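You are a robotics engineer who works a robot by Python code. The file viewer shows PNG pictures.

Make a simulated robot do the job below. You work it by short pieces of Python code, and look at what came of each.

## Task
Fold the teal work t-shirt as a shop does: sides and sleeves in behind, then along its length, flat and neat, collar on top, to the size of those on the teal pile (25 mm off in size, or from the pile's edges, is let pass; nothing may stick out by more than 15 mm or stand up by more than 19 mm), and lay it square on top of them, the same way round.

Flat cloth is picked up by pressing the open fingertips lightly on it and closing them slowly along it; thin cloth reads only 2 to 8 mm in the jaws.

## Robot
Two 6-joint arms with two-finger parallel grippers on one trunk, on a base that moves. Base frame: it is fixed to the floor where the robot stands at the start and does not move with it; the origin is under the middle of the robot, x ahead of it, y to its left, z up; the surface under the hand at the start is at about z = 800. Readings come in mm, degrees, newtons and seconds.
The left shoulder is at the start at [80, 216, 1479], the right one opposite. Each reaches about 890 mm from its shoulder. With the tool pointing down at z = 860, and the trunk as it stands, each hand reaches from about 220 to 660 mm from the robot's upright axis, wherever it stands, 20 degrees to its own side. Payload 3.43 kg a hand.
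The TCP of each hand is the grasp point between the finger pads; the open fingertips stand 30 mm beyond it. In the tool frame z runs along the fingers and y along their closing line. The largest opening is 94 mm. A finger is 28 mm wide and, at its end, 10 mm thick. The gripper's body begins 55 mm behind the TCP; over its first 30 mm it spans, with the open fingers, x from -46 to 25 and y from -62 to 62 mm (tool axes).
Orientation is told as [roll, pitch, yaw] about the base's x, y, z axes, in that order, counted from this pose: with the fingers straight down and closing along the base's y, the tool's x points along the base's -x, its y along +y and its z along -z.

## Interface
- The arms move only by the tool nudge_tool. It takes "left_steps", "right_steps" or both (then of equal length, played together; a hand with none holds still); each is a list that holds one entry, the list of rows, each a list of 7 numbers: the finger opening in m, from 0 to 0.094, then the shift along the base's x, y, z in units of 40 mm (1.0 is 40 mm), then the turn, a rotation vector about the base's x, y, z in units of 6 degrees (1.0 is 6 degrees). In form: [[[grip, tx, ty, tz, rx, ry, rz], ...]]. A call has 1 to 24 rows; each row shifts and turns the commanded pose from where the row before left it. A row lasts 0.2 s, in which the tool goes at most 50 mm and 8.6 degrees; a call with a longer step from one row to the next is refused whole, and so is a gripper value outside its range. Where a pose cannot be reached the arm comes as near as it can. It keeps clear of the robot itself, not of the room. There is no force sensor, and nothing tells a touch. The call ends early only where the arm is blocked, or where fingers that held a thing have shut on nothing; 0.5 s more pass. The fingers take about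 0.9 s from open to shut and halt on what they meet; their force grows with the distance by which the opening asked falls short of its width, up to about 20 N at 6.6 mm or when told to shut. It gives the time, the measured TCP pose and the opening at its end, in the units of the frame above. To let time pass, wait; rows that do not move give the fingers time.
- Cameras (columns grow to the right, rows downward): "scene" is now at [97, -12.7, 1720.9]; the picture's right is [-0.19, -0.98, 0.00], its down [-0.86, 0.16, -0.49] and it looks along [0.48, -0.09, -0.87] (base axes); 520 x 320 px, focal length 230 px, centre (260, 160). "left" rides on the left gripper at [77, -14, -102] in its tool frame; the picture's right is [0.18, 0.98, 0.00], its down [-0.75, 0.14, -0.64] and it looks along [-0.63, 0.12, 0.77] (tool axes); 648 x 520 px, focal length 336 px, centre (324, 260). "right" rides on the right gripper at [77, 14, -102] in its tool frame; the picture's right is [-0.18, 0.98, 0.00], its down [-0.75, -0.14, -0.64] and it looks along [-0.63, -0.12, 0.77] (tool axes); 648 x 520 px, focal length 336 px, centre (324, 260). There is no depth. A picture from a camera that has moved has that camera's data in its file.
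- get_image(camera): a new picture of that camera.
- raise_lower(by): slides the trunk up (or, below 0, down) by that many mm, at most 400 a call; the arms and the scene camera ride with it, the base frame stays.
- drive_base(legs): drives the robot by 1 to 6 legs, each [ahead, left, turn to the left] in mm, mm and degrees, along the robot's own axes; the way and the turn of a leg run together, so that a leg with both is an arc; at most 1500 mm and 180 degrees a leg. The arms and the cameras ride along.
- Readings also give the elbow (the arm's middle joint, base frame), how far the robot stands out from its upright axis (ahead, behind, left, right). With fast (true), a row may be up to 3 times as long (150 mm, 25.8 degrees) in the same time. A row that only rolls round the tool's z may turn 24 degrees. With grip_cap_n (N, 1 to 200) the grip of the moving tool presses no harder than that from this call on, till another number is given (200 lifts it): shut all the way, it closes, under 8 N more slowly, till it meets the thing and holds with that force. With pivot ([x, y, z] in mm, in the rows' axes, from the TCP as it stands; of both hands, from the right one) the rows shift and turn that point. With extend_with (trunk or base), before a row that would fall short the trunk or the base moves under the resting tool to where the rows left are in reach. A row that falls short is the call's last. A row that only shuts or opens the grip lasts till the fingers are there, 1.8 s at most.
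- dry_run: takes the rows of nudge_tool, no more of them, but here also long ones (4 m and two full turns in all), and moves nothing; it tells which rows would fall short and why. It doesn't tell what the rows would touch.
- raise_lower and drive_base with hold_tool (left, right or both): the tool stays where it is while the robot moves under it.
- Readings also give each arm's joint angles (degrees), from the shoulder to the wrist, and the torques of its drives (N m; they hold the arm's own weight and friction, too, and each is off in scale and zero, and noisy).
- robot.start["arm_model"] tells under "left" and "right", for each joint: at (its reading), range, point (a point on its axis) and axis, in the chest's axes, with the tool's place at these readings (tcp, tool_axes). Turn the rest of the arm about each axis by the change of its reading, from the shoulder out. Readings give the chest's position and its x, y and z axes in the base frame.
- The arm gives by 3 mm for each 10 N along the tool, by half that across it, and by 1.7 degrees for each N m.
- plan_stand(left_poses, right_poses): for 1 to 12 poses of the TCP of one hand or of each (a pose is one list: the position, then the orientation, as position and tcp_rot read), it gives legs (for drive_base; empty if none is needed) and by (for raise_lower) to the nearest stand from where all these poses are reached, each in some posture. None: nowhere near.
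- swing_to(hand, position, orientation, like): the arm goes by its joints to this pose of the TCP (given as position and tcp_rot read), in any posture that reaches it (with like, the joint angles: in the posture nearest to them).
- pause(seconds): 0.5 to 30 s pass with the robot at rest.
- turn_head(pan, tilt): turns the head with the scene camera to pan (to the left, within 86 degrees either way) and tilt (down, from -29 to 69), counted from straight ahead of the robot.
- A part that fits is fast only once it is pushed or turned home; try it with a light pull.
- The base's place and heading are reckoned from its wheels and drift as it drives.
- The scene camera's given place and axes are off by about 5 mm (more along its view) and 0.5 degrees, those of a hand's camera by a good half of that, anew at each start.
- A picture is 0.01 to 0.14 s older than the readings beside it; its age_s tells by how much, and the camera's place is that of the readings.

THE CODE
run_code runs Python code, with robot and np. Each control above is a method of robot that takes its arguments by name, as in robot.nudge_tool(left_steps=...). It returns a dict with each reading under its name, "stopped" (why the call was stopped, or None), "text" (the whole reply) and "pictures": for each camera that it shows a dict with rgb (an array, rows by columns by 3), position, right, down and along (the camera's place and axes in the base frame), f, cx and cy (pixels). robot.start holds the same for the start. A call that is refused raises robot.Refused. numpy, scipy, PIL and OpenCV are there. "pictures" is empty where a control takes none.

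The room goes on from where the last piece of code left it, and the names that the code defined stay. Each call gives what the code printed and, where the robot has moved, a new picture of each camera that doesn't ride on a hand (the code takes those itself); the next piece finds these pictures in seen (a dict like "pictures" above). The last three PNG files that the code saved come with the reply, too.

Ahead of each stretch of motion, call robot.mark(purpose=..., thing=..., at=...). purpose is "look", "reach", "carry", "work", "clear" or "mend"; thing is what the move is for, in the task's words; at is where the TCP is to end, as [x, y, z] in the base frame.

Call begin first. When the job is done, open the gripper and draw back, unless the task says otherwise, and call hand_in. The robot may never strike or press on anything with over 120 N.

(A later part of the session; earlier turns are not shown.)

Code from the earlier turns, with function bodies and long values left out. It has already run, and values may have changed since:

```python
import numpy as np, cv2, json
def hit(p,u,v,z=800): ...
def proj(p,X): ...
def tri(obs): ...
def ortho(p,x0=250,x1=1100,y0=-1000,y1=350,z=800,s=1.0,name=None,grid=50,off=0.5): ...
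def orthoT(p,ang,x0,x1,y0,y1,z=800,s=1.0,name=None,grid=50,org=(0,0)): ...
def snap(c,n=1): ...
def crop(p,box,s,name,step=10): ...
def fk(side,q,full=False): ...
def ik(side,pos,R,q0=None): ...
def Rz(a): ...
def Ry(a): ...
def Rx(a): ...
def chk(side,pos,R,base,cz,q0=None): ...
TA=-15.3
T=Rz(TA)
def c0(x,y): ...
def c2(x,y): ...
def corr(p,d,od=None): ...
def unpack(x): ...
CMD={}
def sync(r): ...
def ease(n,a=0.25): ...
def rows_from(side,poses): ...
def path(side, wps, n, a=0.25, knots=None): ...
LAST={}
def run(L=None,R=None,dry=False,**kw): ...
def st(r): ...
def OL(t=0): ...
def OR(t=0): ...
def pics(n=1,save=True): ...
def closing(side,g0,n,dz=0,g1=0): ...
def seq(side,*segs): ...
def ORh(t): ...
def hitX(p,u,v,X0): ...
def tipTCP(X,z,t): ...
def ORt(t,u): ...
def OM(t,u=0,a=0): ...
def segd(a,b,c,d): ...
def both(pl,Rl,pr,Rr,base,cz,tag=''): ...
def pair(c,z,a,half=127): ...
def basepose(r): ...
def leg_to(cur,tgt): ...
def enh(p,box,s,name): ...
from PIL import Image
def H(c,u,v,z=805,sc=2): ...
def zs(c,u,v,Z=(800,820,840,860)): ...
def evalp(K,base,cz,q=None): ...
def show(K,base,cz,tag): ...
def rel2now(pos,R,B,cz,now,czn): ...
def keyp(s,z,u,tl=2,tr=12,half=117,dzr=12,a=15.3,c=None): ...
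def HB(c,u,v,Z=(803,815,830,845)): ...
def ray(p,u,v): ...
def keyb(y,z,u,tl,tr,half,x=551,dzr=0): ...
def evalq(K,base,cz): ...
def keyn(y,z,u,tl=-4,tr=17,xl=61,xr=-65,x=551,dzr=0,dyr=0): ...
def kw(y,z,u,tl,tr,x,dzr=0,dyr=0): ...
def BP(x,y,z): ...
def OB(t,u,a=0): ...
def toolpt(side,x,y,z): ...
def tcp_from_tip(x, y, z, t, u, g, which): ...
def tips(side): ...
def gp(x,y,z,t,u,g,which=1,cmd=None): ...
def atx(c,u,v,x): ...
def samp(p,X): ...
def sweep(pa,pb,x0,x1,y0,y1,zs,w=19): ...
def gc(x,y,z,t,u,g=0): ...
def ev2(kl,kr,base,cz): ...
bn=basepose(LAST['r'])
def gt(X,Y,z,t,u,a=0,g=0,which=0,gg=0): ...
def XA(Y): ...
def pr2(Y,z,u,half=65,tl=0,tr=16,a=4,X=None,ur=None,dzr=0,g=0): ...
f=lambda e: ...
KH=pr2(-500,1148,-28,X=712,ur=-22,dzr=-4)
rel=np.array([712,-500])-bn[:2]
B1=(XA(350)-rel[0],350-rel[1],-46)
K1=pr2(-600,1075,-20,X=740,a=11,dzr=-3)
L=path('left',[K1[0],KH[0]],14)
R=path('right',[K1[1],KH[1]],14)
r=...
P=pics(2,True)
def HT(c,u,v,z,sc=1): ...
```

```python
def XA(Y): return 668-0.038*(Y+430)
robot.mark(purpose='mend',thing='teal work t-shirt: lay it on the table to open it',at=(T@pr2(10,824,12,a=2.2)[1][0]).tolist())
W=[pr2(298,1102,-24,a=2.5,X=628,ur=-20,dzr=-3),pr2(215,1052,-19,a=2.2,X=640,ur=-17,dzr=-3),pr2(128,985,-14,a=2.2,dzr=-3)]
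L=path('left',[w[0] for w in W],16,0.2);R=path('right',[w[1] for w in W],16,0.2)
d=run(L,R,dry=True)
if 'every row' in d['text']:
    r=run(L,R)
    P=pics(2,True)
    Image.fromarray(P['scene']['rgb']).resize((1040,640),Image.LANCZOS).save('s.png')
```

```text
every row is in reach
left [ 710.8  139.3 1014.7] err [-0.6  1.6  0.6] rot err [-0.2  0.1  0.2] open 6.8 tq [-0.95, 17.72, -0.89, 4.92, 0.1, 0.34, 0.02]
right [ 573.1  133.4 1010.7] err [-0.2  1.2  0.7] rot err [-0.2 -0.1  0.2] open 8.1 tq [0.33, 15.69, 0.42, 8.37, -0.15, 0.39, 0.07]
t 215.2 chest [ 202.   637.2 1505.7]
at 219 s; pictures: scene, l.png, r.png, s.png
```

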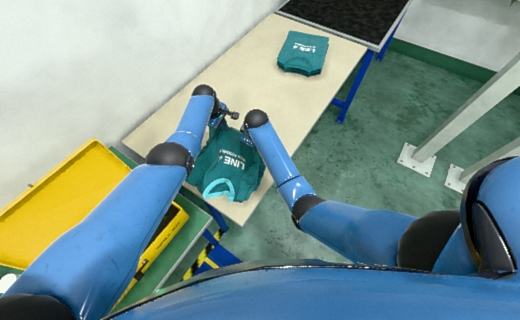

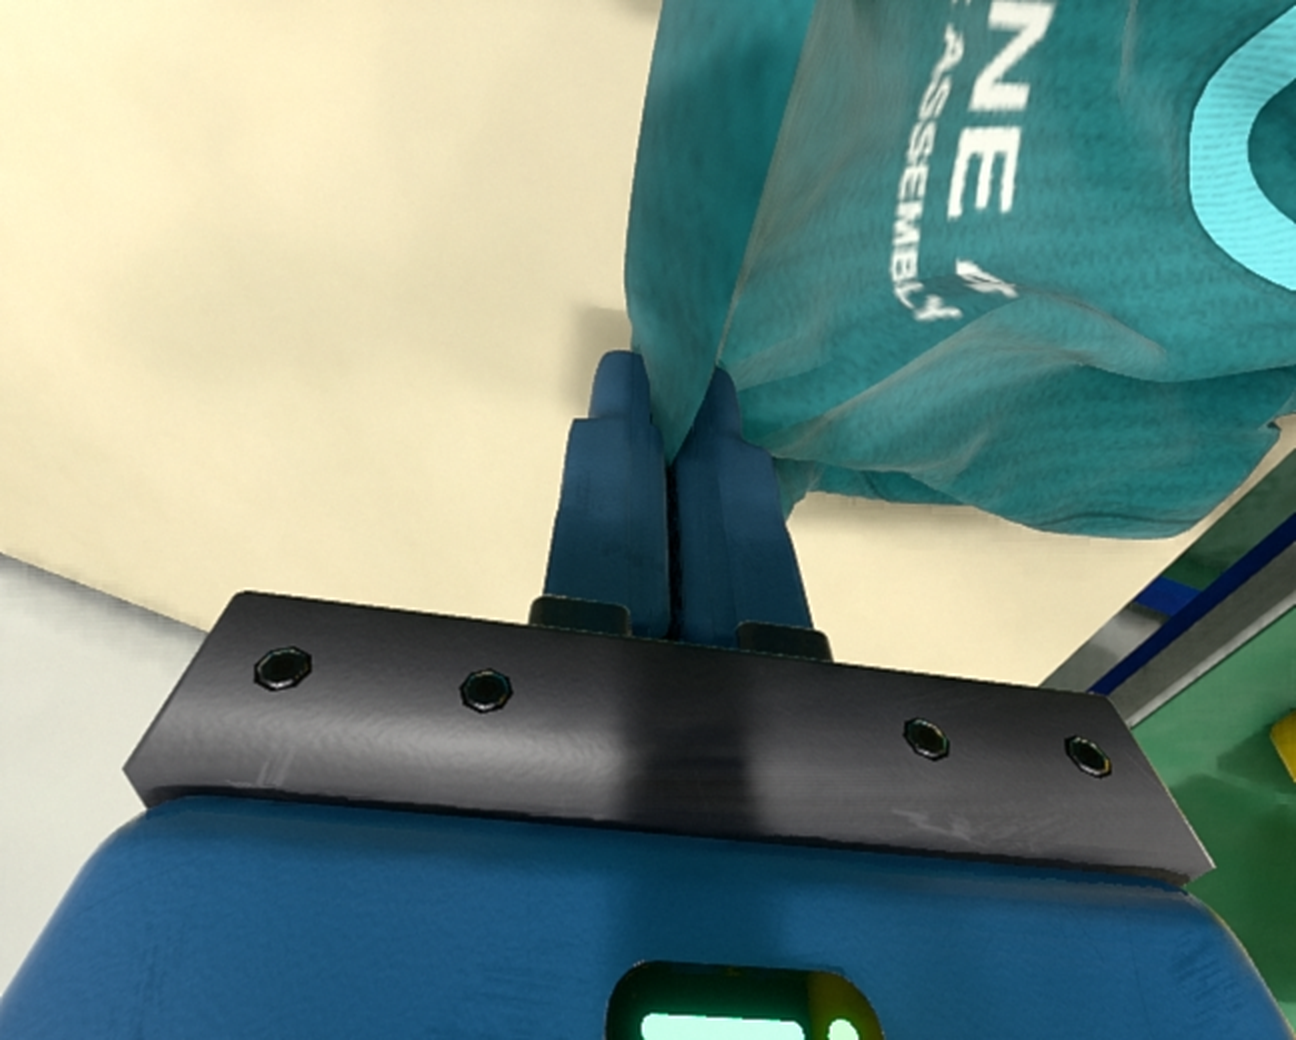

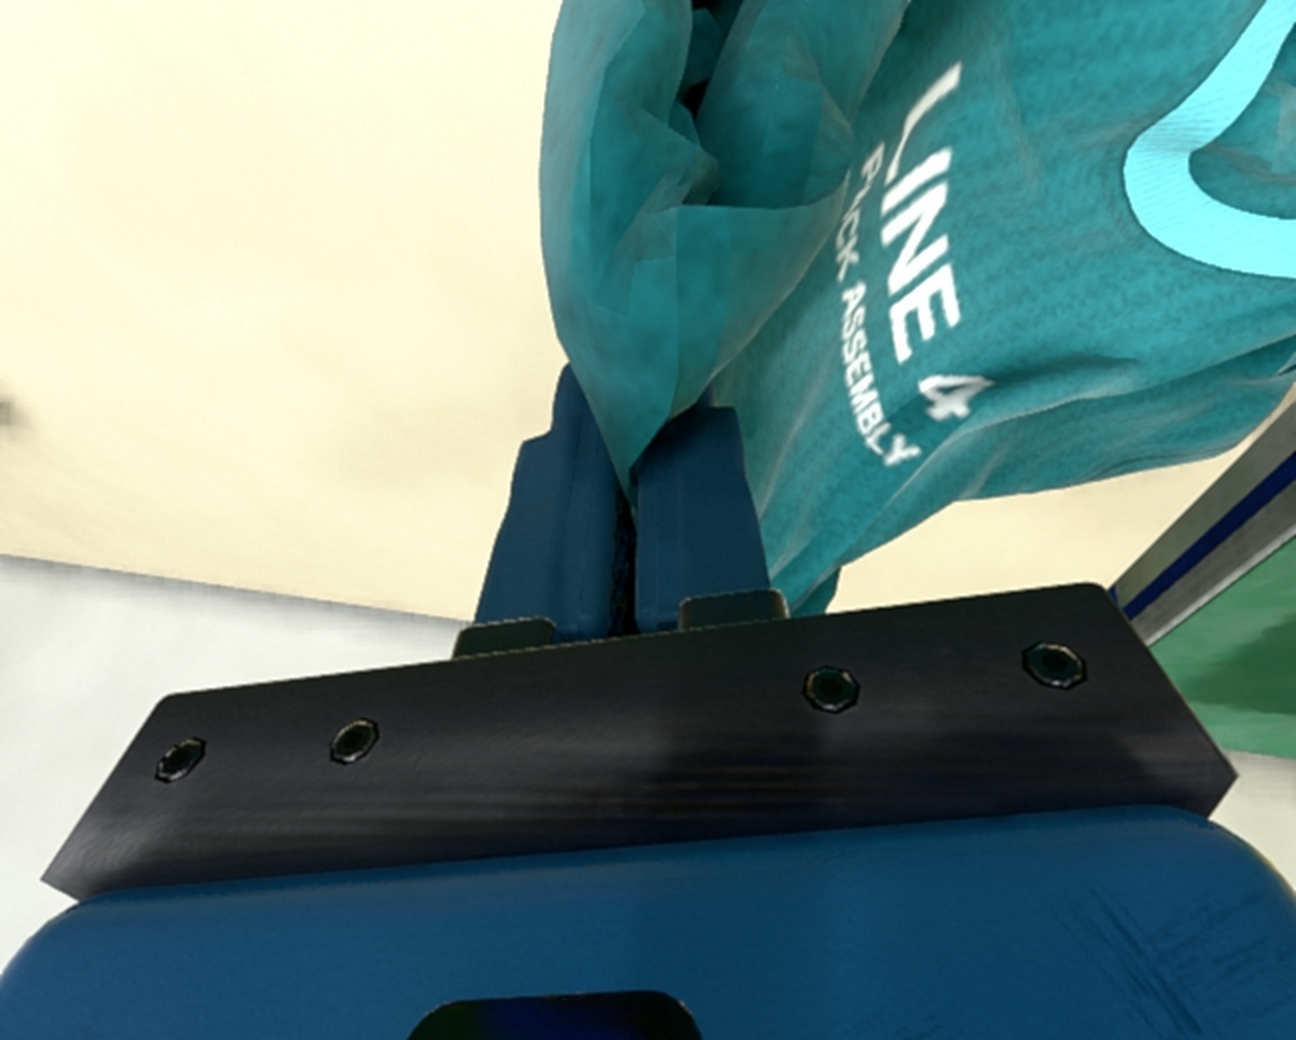

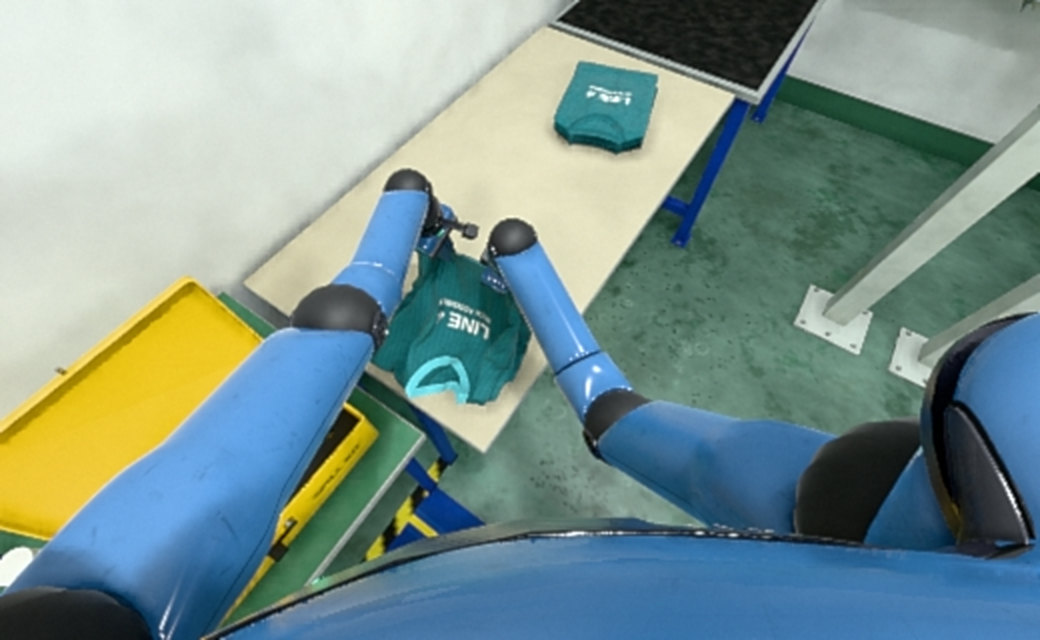

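```python
B2=(225,375,-47)
print(f(ev2(*pr2(128,985,-14,a=2.2),B2,1505)),'|',f(ev2(*pr2(5,826,12,a=2.2),B2,1410)),'|',f(ev2(*pr2(-15,880,12,a=2.2),B2,1410)))
cur=basepose(LAST['r']);lg=leg_to(cur,B2);print(cur,lg)
r=robot.drive_base(legs=[lg],hold_tool='both');LAST['r']=r;print(r['stopped'],basepose(r))
if not r['stopped']:
    r=robot.raise_lower(by=-95);LAST['r']=r
    sync(r)
    for s in CMD: CMD[s][2]=0.
    st(r)
    W=[pr2(60,872,-2,a=2.2,dzr=-1),pr2(5,826,12,a=2.2)]
    L=path('left',[w[0] for w in W],10);R=path('right',[w[1] for w in W],10)
    d=run(L,R,dry=True)
    if 'every row' in d['text']:
        r=run(L,R)
P=pics(2,True)
Image.fromarray(P['scene']['rgb']).resize((1040,640),Image.LANCZOS).save('s.png')
```

```text
0/0/gap 144 j6 -97 -89 elb 102 99 | 0/0/gap 176 j6 -83 -84 elb 27 75 | 0/0/gap 174 j6 -94 -93 elb 37 82
[201.  635.9 -47. ] [207.14467347847756, -160.39390476712637, 0.0]
None [222.1 377.  -46.9]
left [709.7 137.3 919.9] err [0. 0. 0.] rot err [0. 0. 0.] open 6.8 tq [-0.74, 8.75, -0.87, 4.28, 0.04, 0.46, -0.1]
right [571.9 132.3 916.6] err [0. 0. 0.] rot err [0. 0. 0.] open 8.1 tq [0.46, 10.53, 0.37, 7.65, -0.26, 0.38, 0.06]
t 231.4 chest [ 224.4  375.8 1410.6]
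every row is in reach
left [716.5   2.  854.7] err [-0.2  0.8 -0.6] rot err [-0.   0.   0.1] open 6.8 tq [-1.19, 16.26, -1.03, 4.55, -0.29, -0.2, 0.01]
right [578.8  -3.4 853.7] err [ 0.3  0.4 -0.5] rot err [-0.1  0.1  0.2] open 8.1 tq [0.26, 13.67, 0.43, 8.0, 0.24, 0.18, 0.06]
t 234.7 chest [ 224.5  376.2 1410.6]
at 235 s; pictures: scene, l.png, r.png, s.png
```

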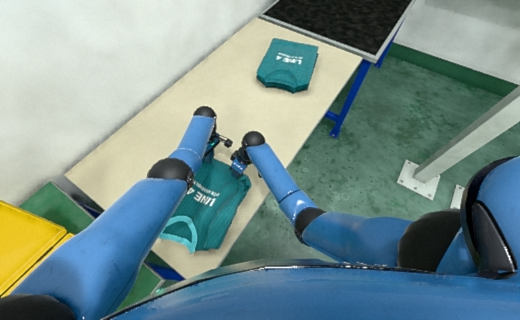

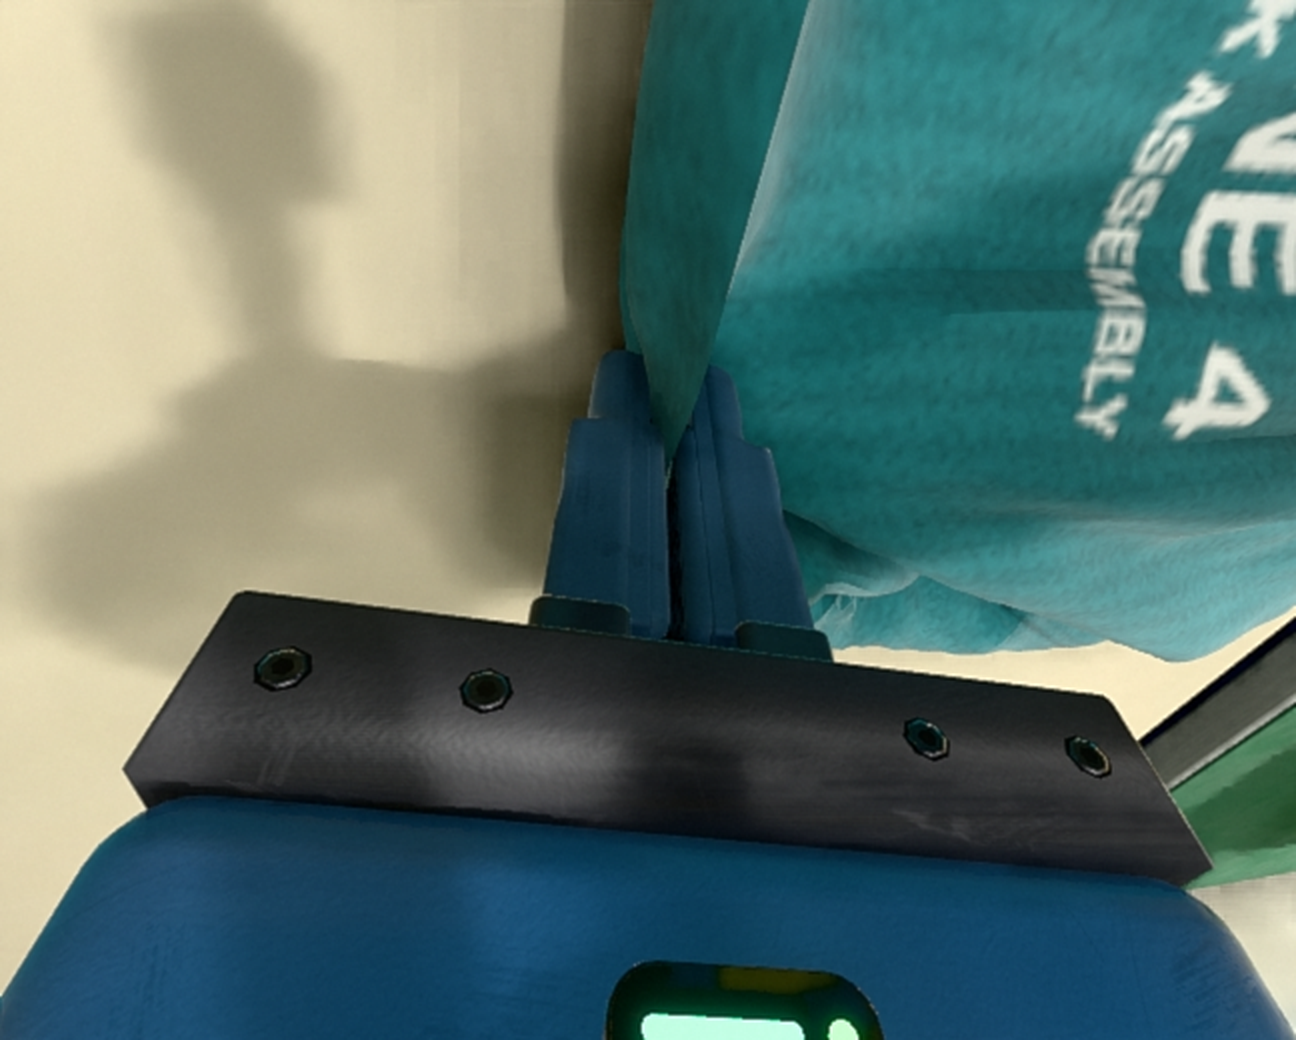

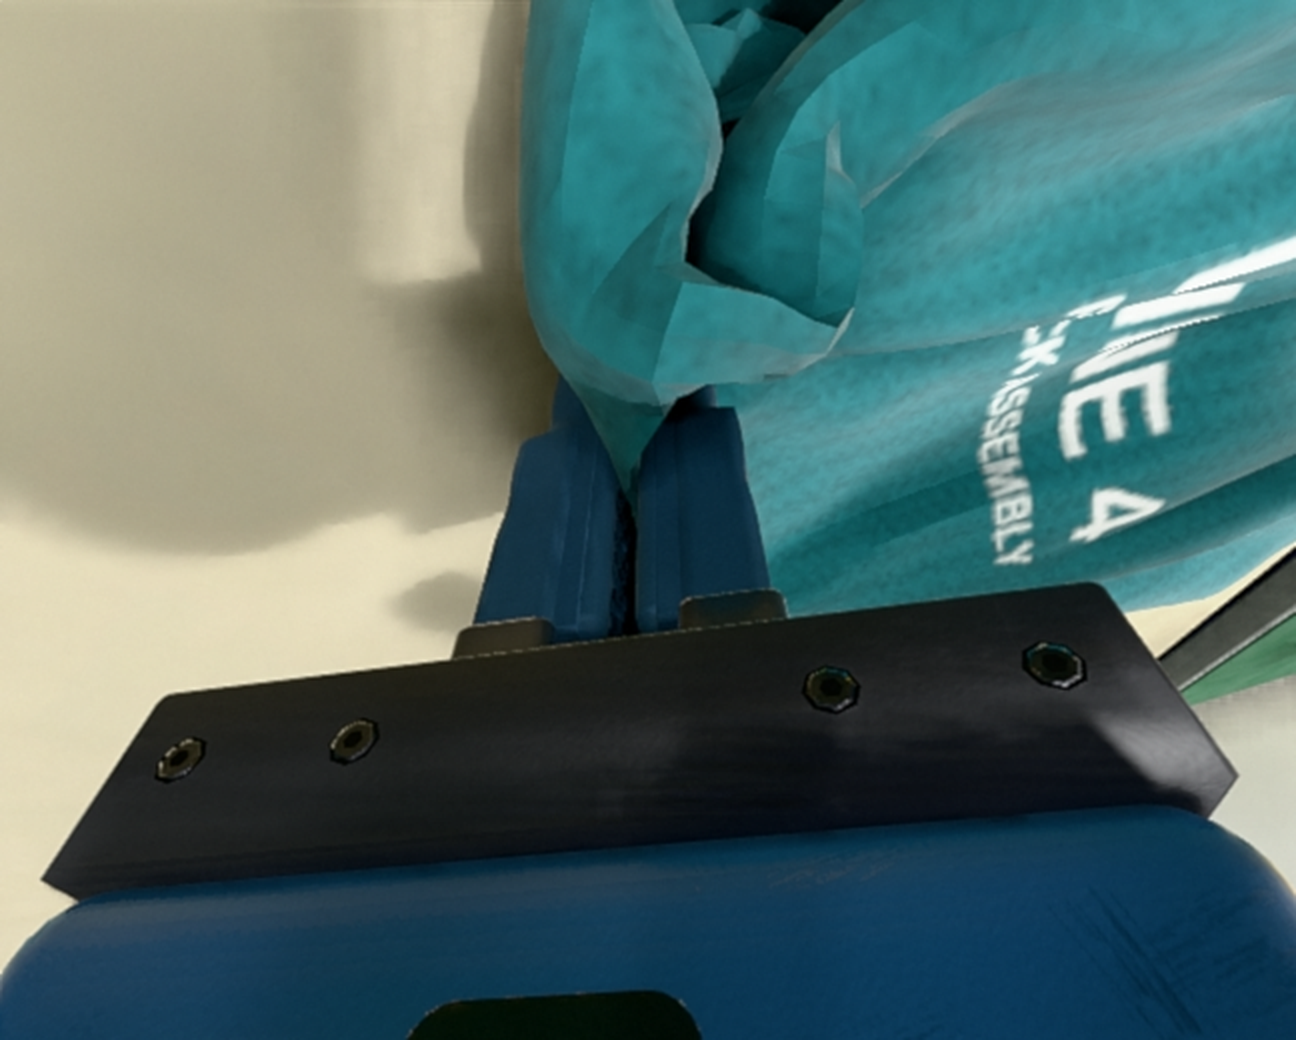

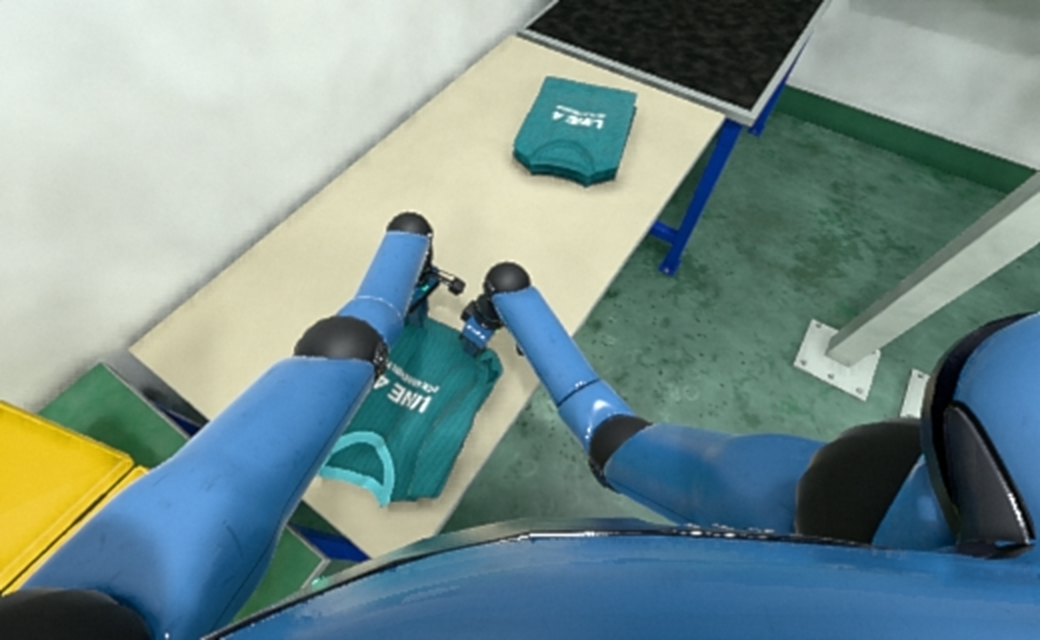

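```python
robot.mark(purpose='mend',thing='teal work t-shirt: let go of the fold and reach for the shoulders to open it',at=(T@pr2(345,900,-15,100,a=2)[1][0]).tolist())
k1=pr2(3,834,12,a=2.2,g=44);k2=pr2(-2,840,12,a=2.2,g=46);k3=pr2(5,895,8,a=2.2,g=50,half=72);k4=pr2(155,915,-15,a=2,g=50,half=100,tr=8,X=640)
L=seq('left',([k1[0]],3,0),([k2[0]],2,0),([k3[0],k4[0]],12));R=seq('right',([k1[1]],3,0),([k2[1]],2,0),([k3[1],k4[1]],12))
d=run(L,R,dry=True)
if 'every row' in d['text']:
    r=run(L,R)
    cur=basepose(r);lg=leg_to(cur,(222,570,-47));print(cur,lg)
    r=robot.drive_base(legs=[lg]);LAST['r']=r;print(r['stopped'],basepose(r));sync(r);st(r)
    P=pics(3,True)
    orthoT(P['scene'],TA,420,880,-120,420,z=815,s=2,name='s.png',grid=50)
```

```text
every row is in reach
left [738.9 166.3 944. ] err [-0.8  0.   0. ] rot err [ 0.1 -0.1  0. ] open 50.4 tq [-0.87, 8.97, -1.04, 4.67, 0.28, 0.39, 0.0]
right [535.  159.2 942.6] err [-0.7  0.2 -1.1] rot err [ 0.  -0.1  0. ] open 50.4 tq [1.0, 10.66, 0.36, 7.71, -0.17, 0.18, -0.04]
t 238.9 chest [ 224.4  375.6 1410.6]
[222.2 377.  -46.9] [-141.1755728227653, 131.60950900209033, -0.09999999999999432]
None [222.8 571.6 -47.1]
left [739.  358.9 944.4] err [0. 0. 0.] rot err [0. 0. 0.] open 50.4 tq [-1.0, 8.99, -1.38, 5.19, 0.26, 0.37, -0.04]
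right [534.9 352.6 942.9] err [0. 0. 0.] rot err [0. 0. 0.] open 50.4 tq [0.36, 10.72, 0.4, 7.62, -0.34, 0.18, 0.01]
t 241.2 chest [ 225.1  571.3 1410.6]
at 241 s; pictures: scene, l.png, r.png, s.png
```

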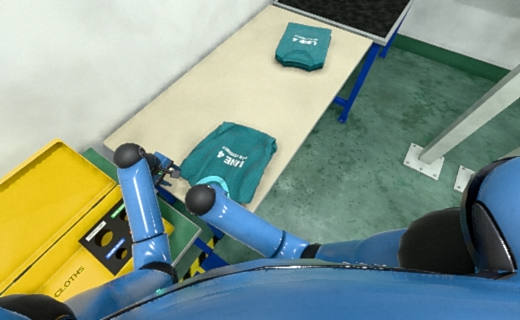

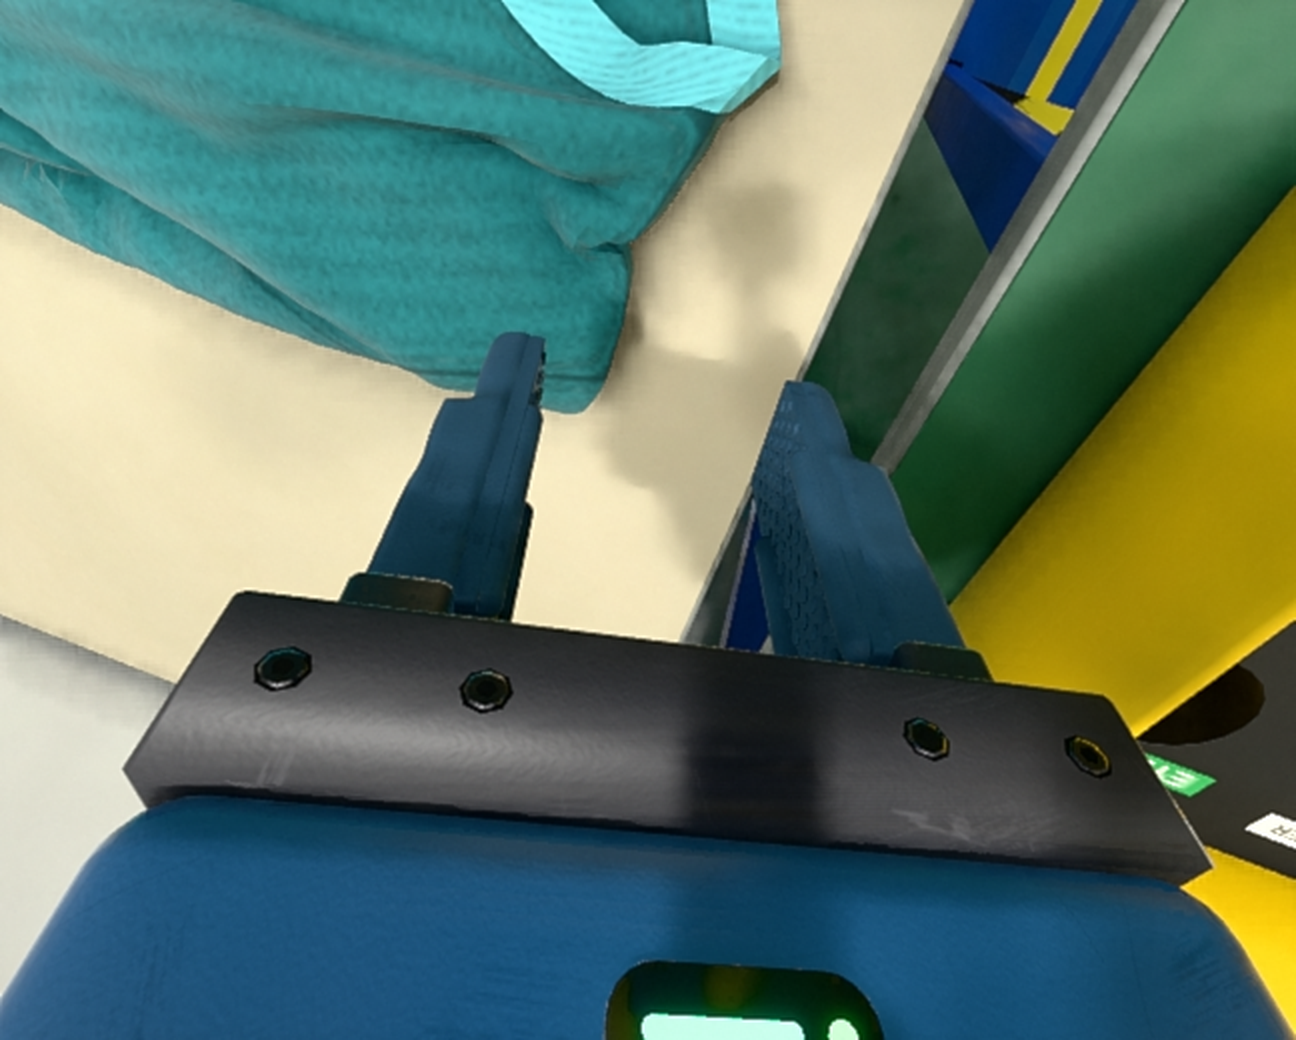

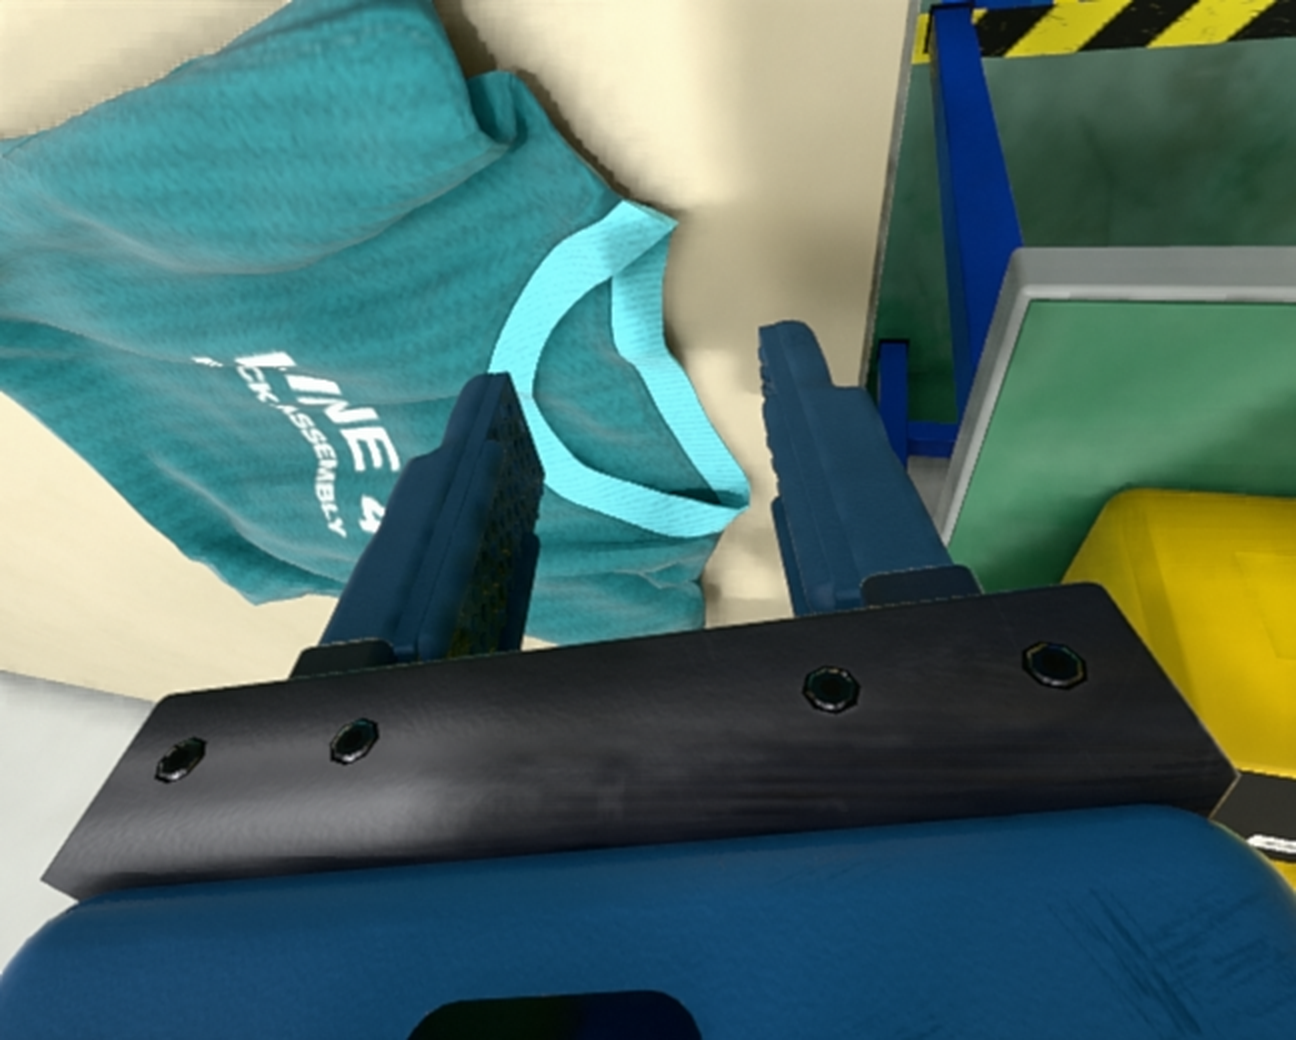

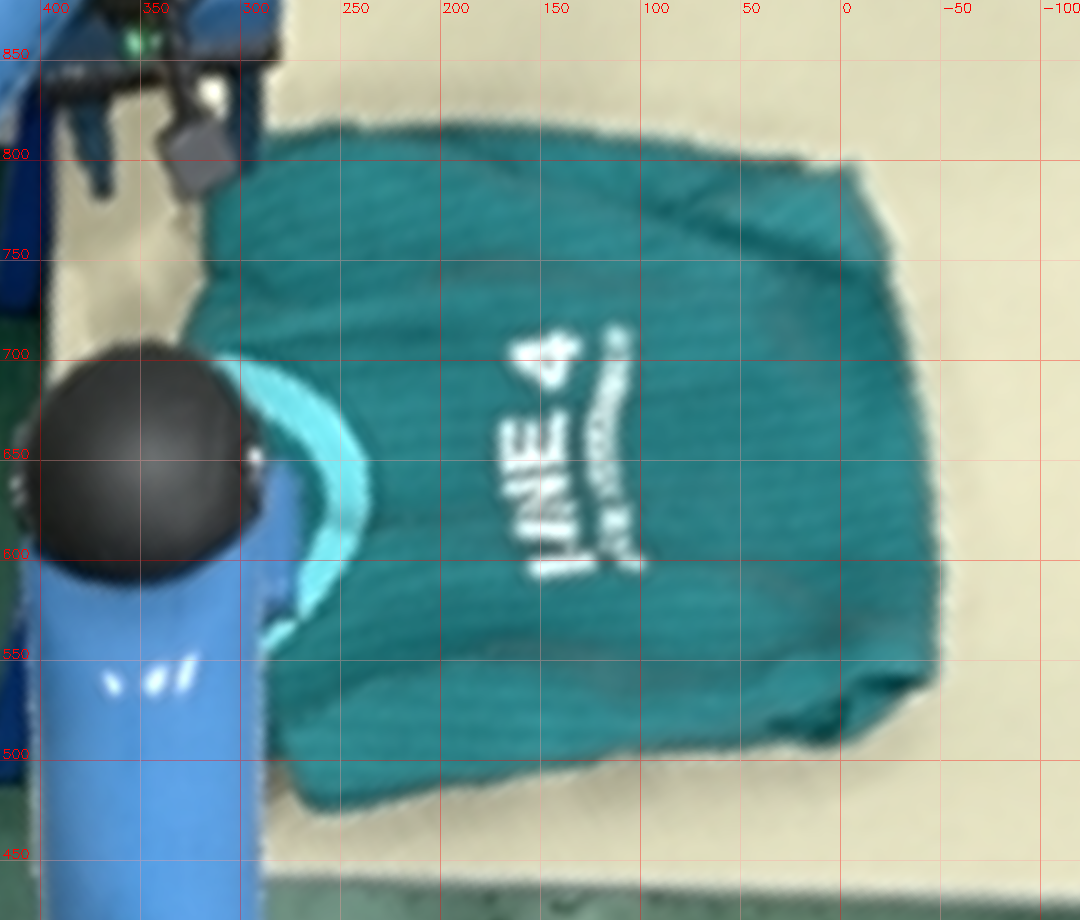

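```python
orthoT(P['left'],TA,640,860,200,400,z=808,s=4,name='a.png',grid=20)
orthoT(P['right'],TA,460,760,160,400,z=808,s=3,name='b.png',grid=20)
def TRI(*o):
    X,e=tri([(P[c],u/2,v/2) for c,u,v in o]);return (T.T@X).round(),np.abs(e).max()
print('far tip',TRI(('left',780,68),('right',749,507)))
print('far band end',TRI(('left',722,112),('right',722,531)))
print('far notch',TRI(('left',630,245),('right',702,583)))
```

```text
far tip (array([681., 348., 818.]), np.float64(1.3))
far band end (array([695., 336., 822.]), np.float64(1.9))
far notch (array([738., 319., 823.]), np.float64(1.8))
at 241 s; pictures: a.png, b.png
```

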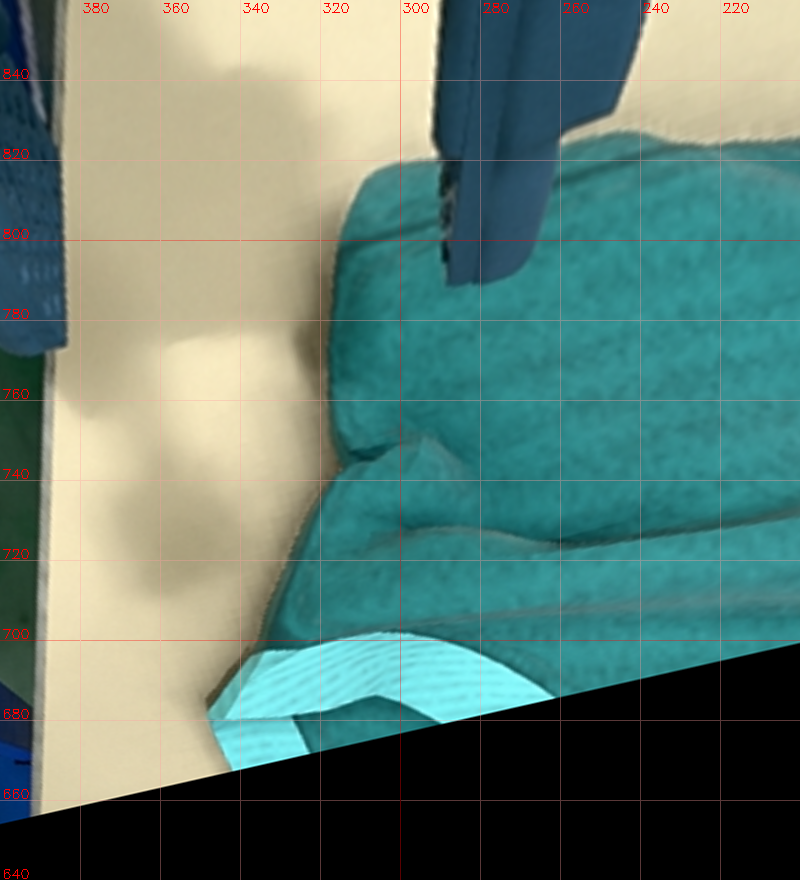

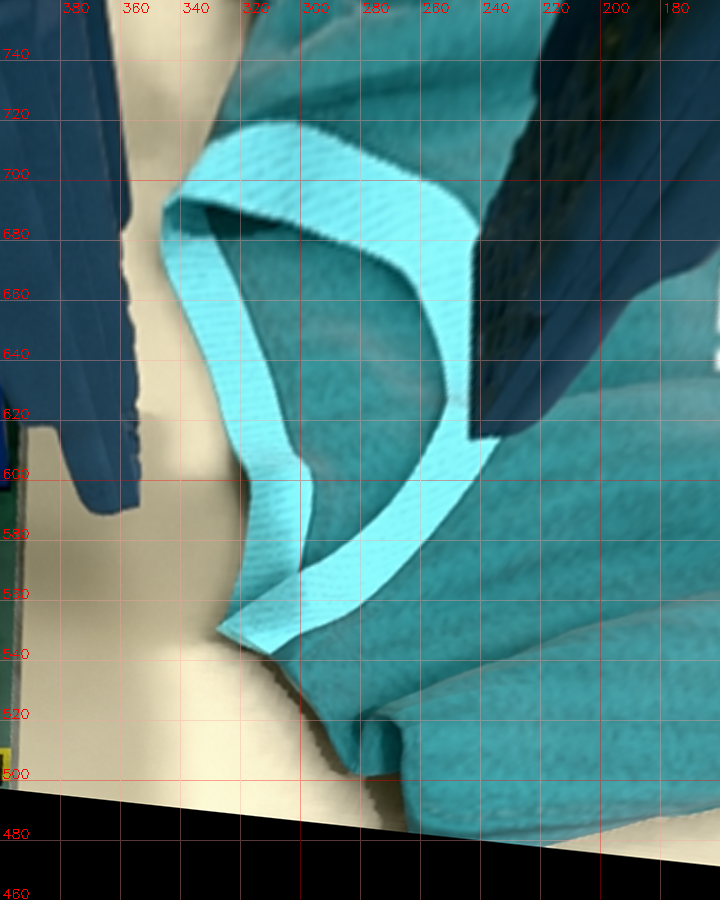

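```python
def gq(X,Y,z,t,u,a,g,which,cmd=None): return gt(X,Y,z,t,u,a,g if cmd is None else cmd,which,g)
def tipsT(side):
    g=LAST['r'][side+'_opening'];return (T.T@toolpt(side,0,g/2,30)).round(),(T.T@toolpt(side,0,-g/2,30)).round()
def showrows(S):
    for p,Rm,g in S:
        low=min((p+Rm@np.array([sx,sy*(g/2+k),30]))[2] for sx in (-14,14) for sy in (-1,1) for k in (0,10))
        print((T.T@(p+Rm@np.array([0,g/2,30]))).round(),(T.T@(p+Rm@np.array([0,-g/2,30]))).round(),'low',round(low,1),'g',round(g))
L=path('left',[gq(716,302,870,0,-24,1,54,-1),gq(716,299,836,0,-30,1,54,-1)],8)
R=path('right',[gq(523,276,870,4,-24,10,54,-1),gq(523,274,836,3,-30,12,54,-1)],8)
showrows(L[-1:]);showrows(R[-1:])
d=run(L,R,dry=True)
if 'every row' in d['text']:
    r=run(L,R)
    P=pics(2,True)
```

```text
[715. 346. 809.] [716. 299. 836.] low 804.0 g 54
[513. 320. 809.] [523. 274. 836.] low 803.4 g 54
every row is in reach
left [715.  336.6 848.5] err [-0.3 -0.8  0. ] rot err [-0.1 -0.1 -0. ] open 53.6 tq [-1.2, 7.34, -1.27, 4.61, 0.52, 0.58, 0.0]
right [513.4 309.7 847.8] err [-0.1 -1.5 -0.6] rot err [0.3 0.1 0. ] open 53.6 tq [0.96, 9.89, 0.49, 7.66, -0.45, 0.2, 0.03]
t 243.3 chest [ 225.3  569.5 1410.6]
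at 243 s; pictures: scene, l.png, r.png
```

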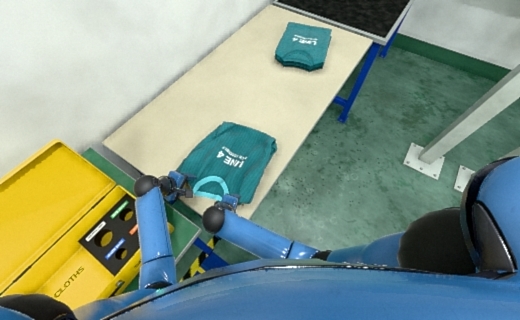

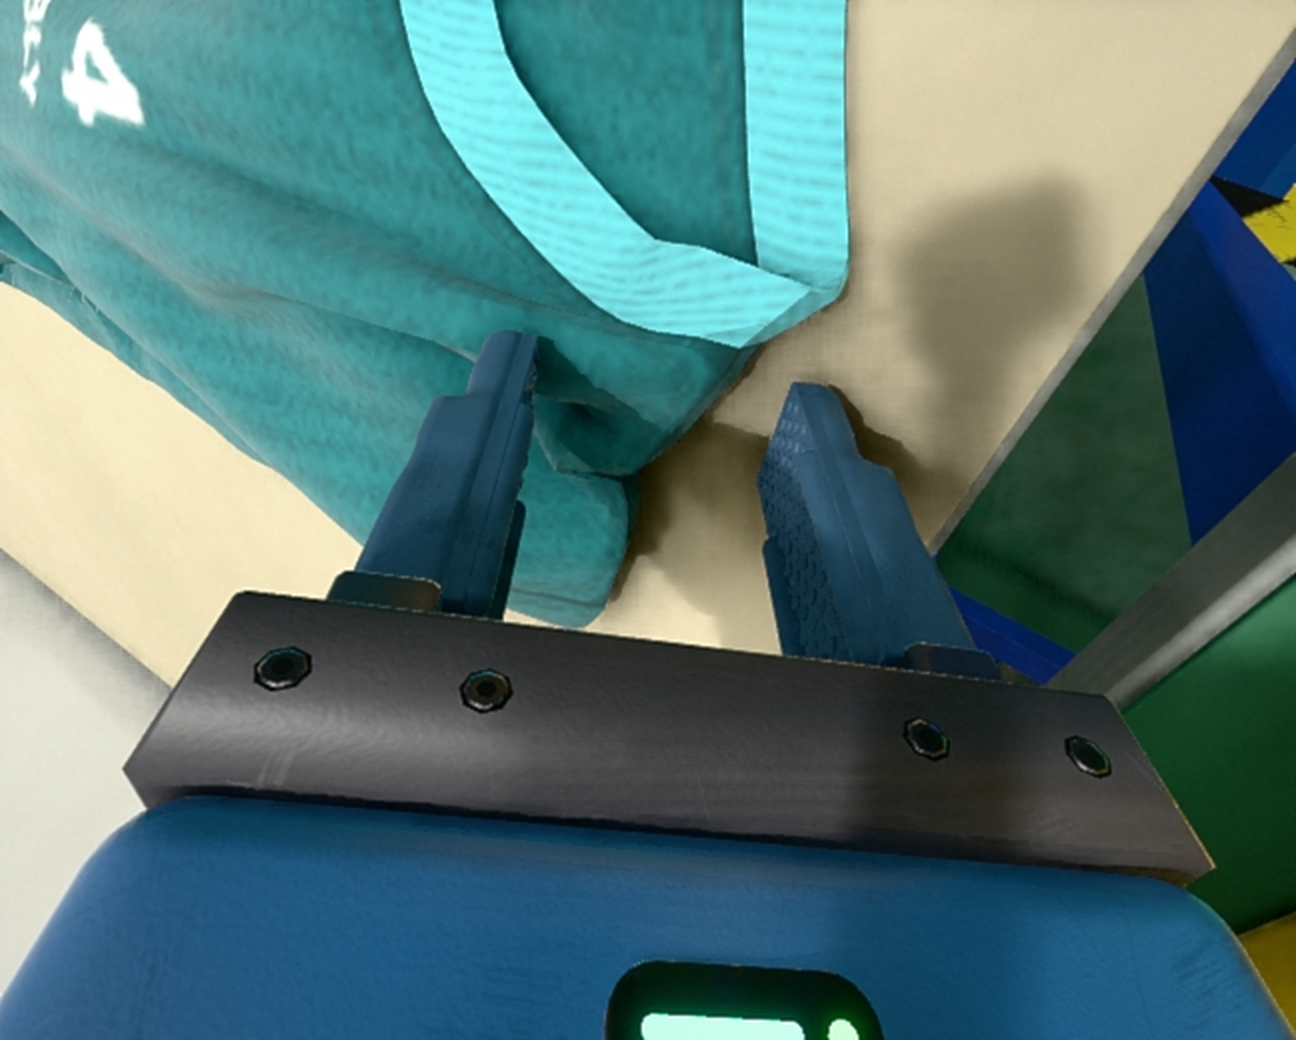

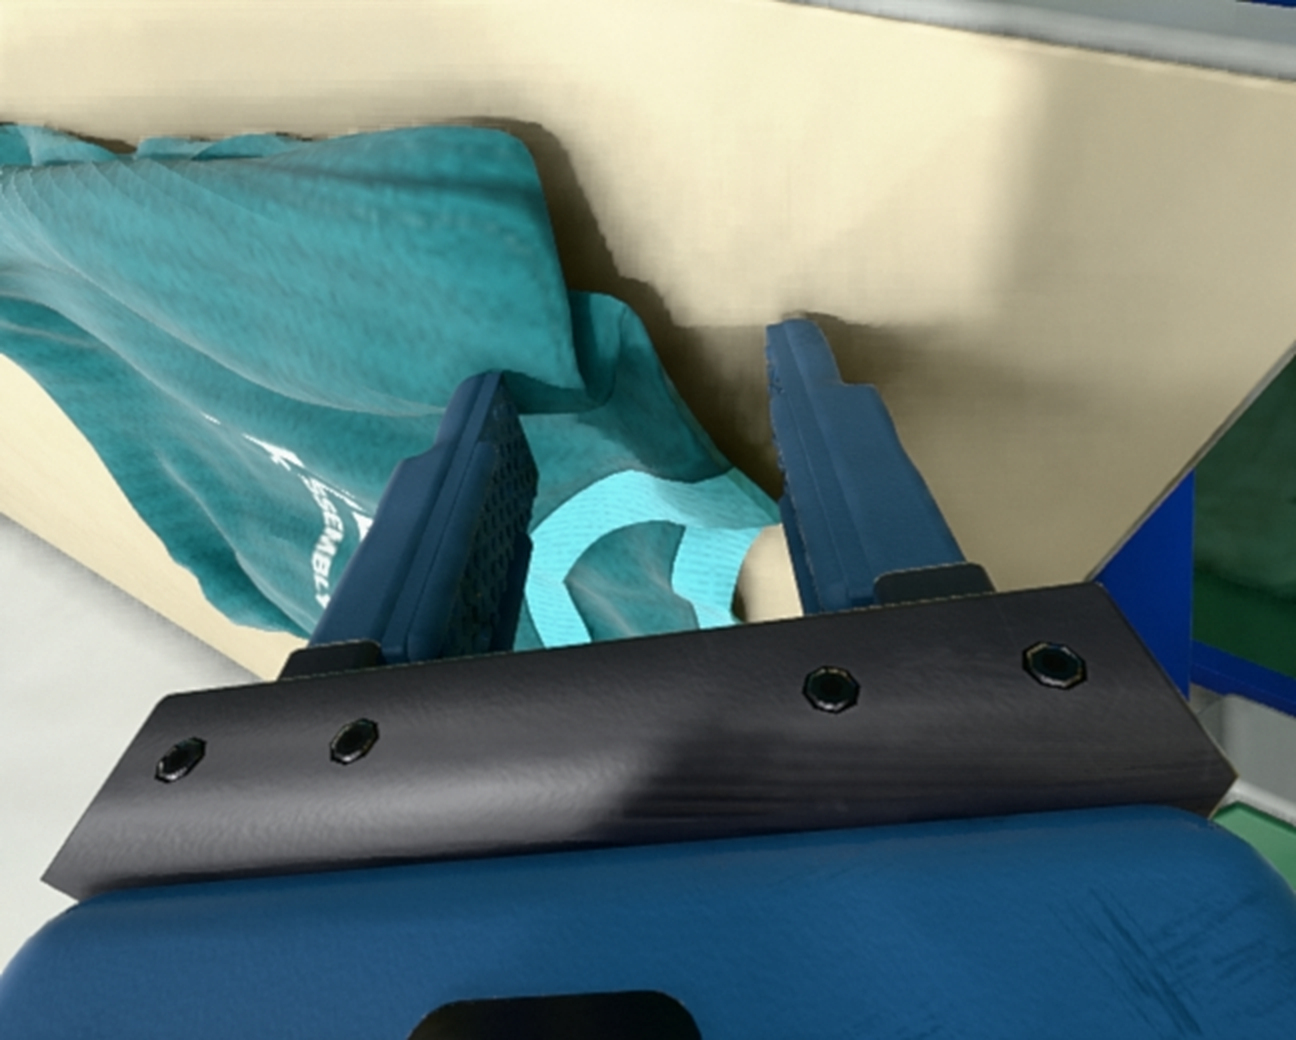

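```python
L=seq('left',([gq(712,301,833,0,-30,1,48,-1)],2,0),([gq(712,301,821,0,-33,1,22,-1,18)],4,0),([gq(712,301,814,0,-35,1,4,-1,0)],4,0),([gq(712,301,814.5,0,-35,1,4,-1,0)],3,0))
R=seq('right',([gq(531,279,833,3,-30,12,48,-1)],2,0),([gq(531,279,821,3,-33,12,22,-1,18)],4,0),([gq(531,279,814,3,-35,12,4,-1,0)],4,0),([gq(531,279,814.5,3,-35,12,4,-1,0)],3,0))
showrows(L)
d=run(L,R,dry=True)
if 'every row' in d['text']:
    r=run(L,R)
    P=pics(2,True)
```

```text
[713. 344. 809.] [714. 300. 834.] low 804.0 g 51
[711. 343. 809.] [712. 301. 833.] low 804.0 g 48
[711. 336. 809.] [712. 301. 830.] low 804.0 g 40
[711. 330. 809.] [712. 302. 827.] low 804.1 g 33
[712. 324. 810.] [712. 302. 823.] low 804.4 g 26
[712. 318. 810.] [712. 303. 820.] low 804.7 g 18
[712. 314. 811.] [712. 303. 818.] low 805.2 g 14
[712. 310. 811.] [712. 303. 816.] low 805.8 g 9
[712. 306. 812.] [712. 303. 815.] low 806.5 g 4
[712. 303. 813.] [712. 303. 813.] low 807.1 g 0
[712. 303. 813.] [712. 303. 813.] low 807.3 g 0
[712. 303. 813.] [712. 303. 813.] low 807.5 g 0
[712. 303. 813.] [712. 303. 813.] low 807.6 g 0
every row is in reach
left [711.9 318.8 838. ] err [ 0.3 -1.1  0.1] rot err [ 0.2  0.3 -0. ] open 2.2 tq [-1.31, 7.13, -1.15, 4.91, 0.53, 0.44, 0.0]
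right [525.8 295.6 837.7] err [ 0.3 -1.5 -0.2] rot err [ 0.3 -0.3 -0.1] open 0.0 tq [0.53, 9.38, 0.36, 7.67, -0.62, 0.02, -0.02]
t 246.0 chest [ 225.2  569.7 1410.6]
at 246 s; pictures: scene, l.png, r.png
```

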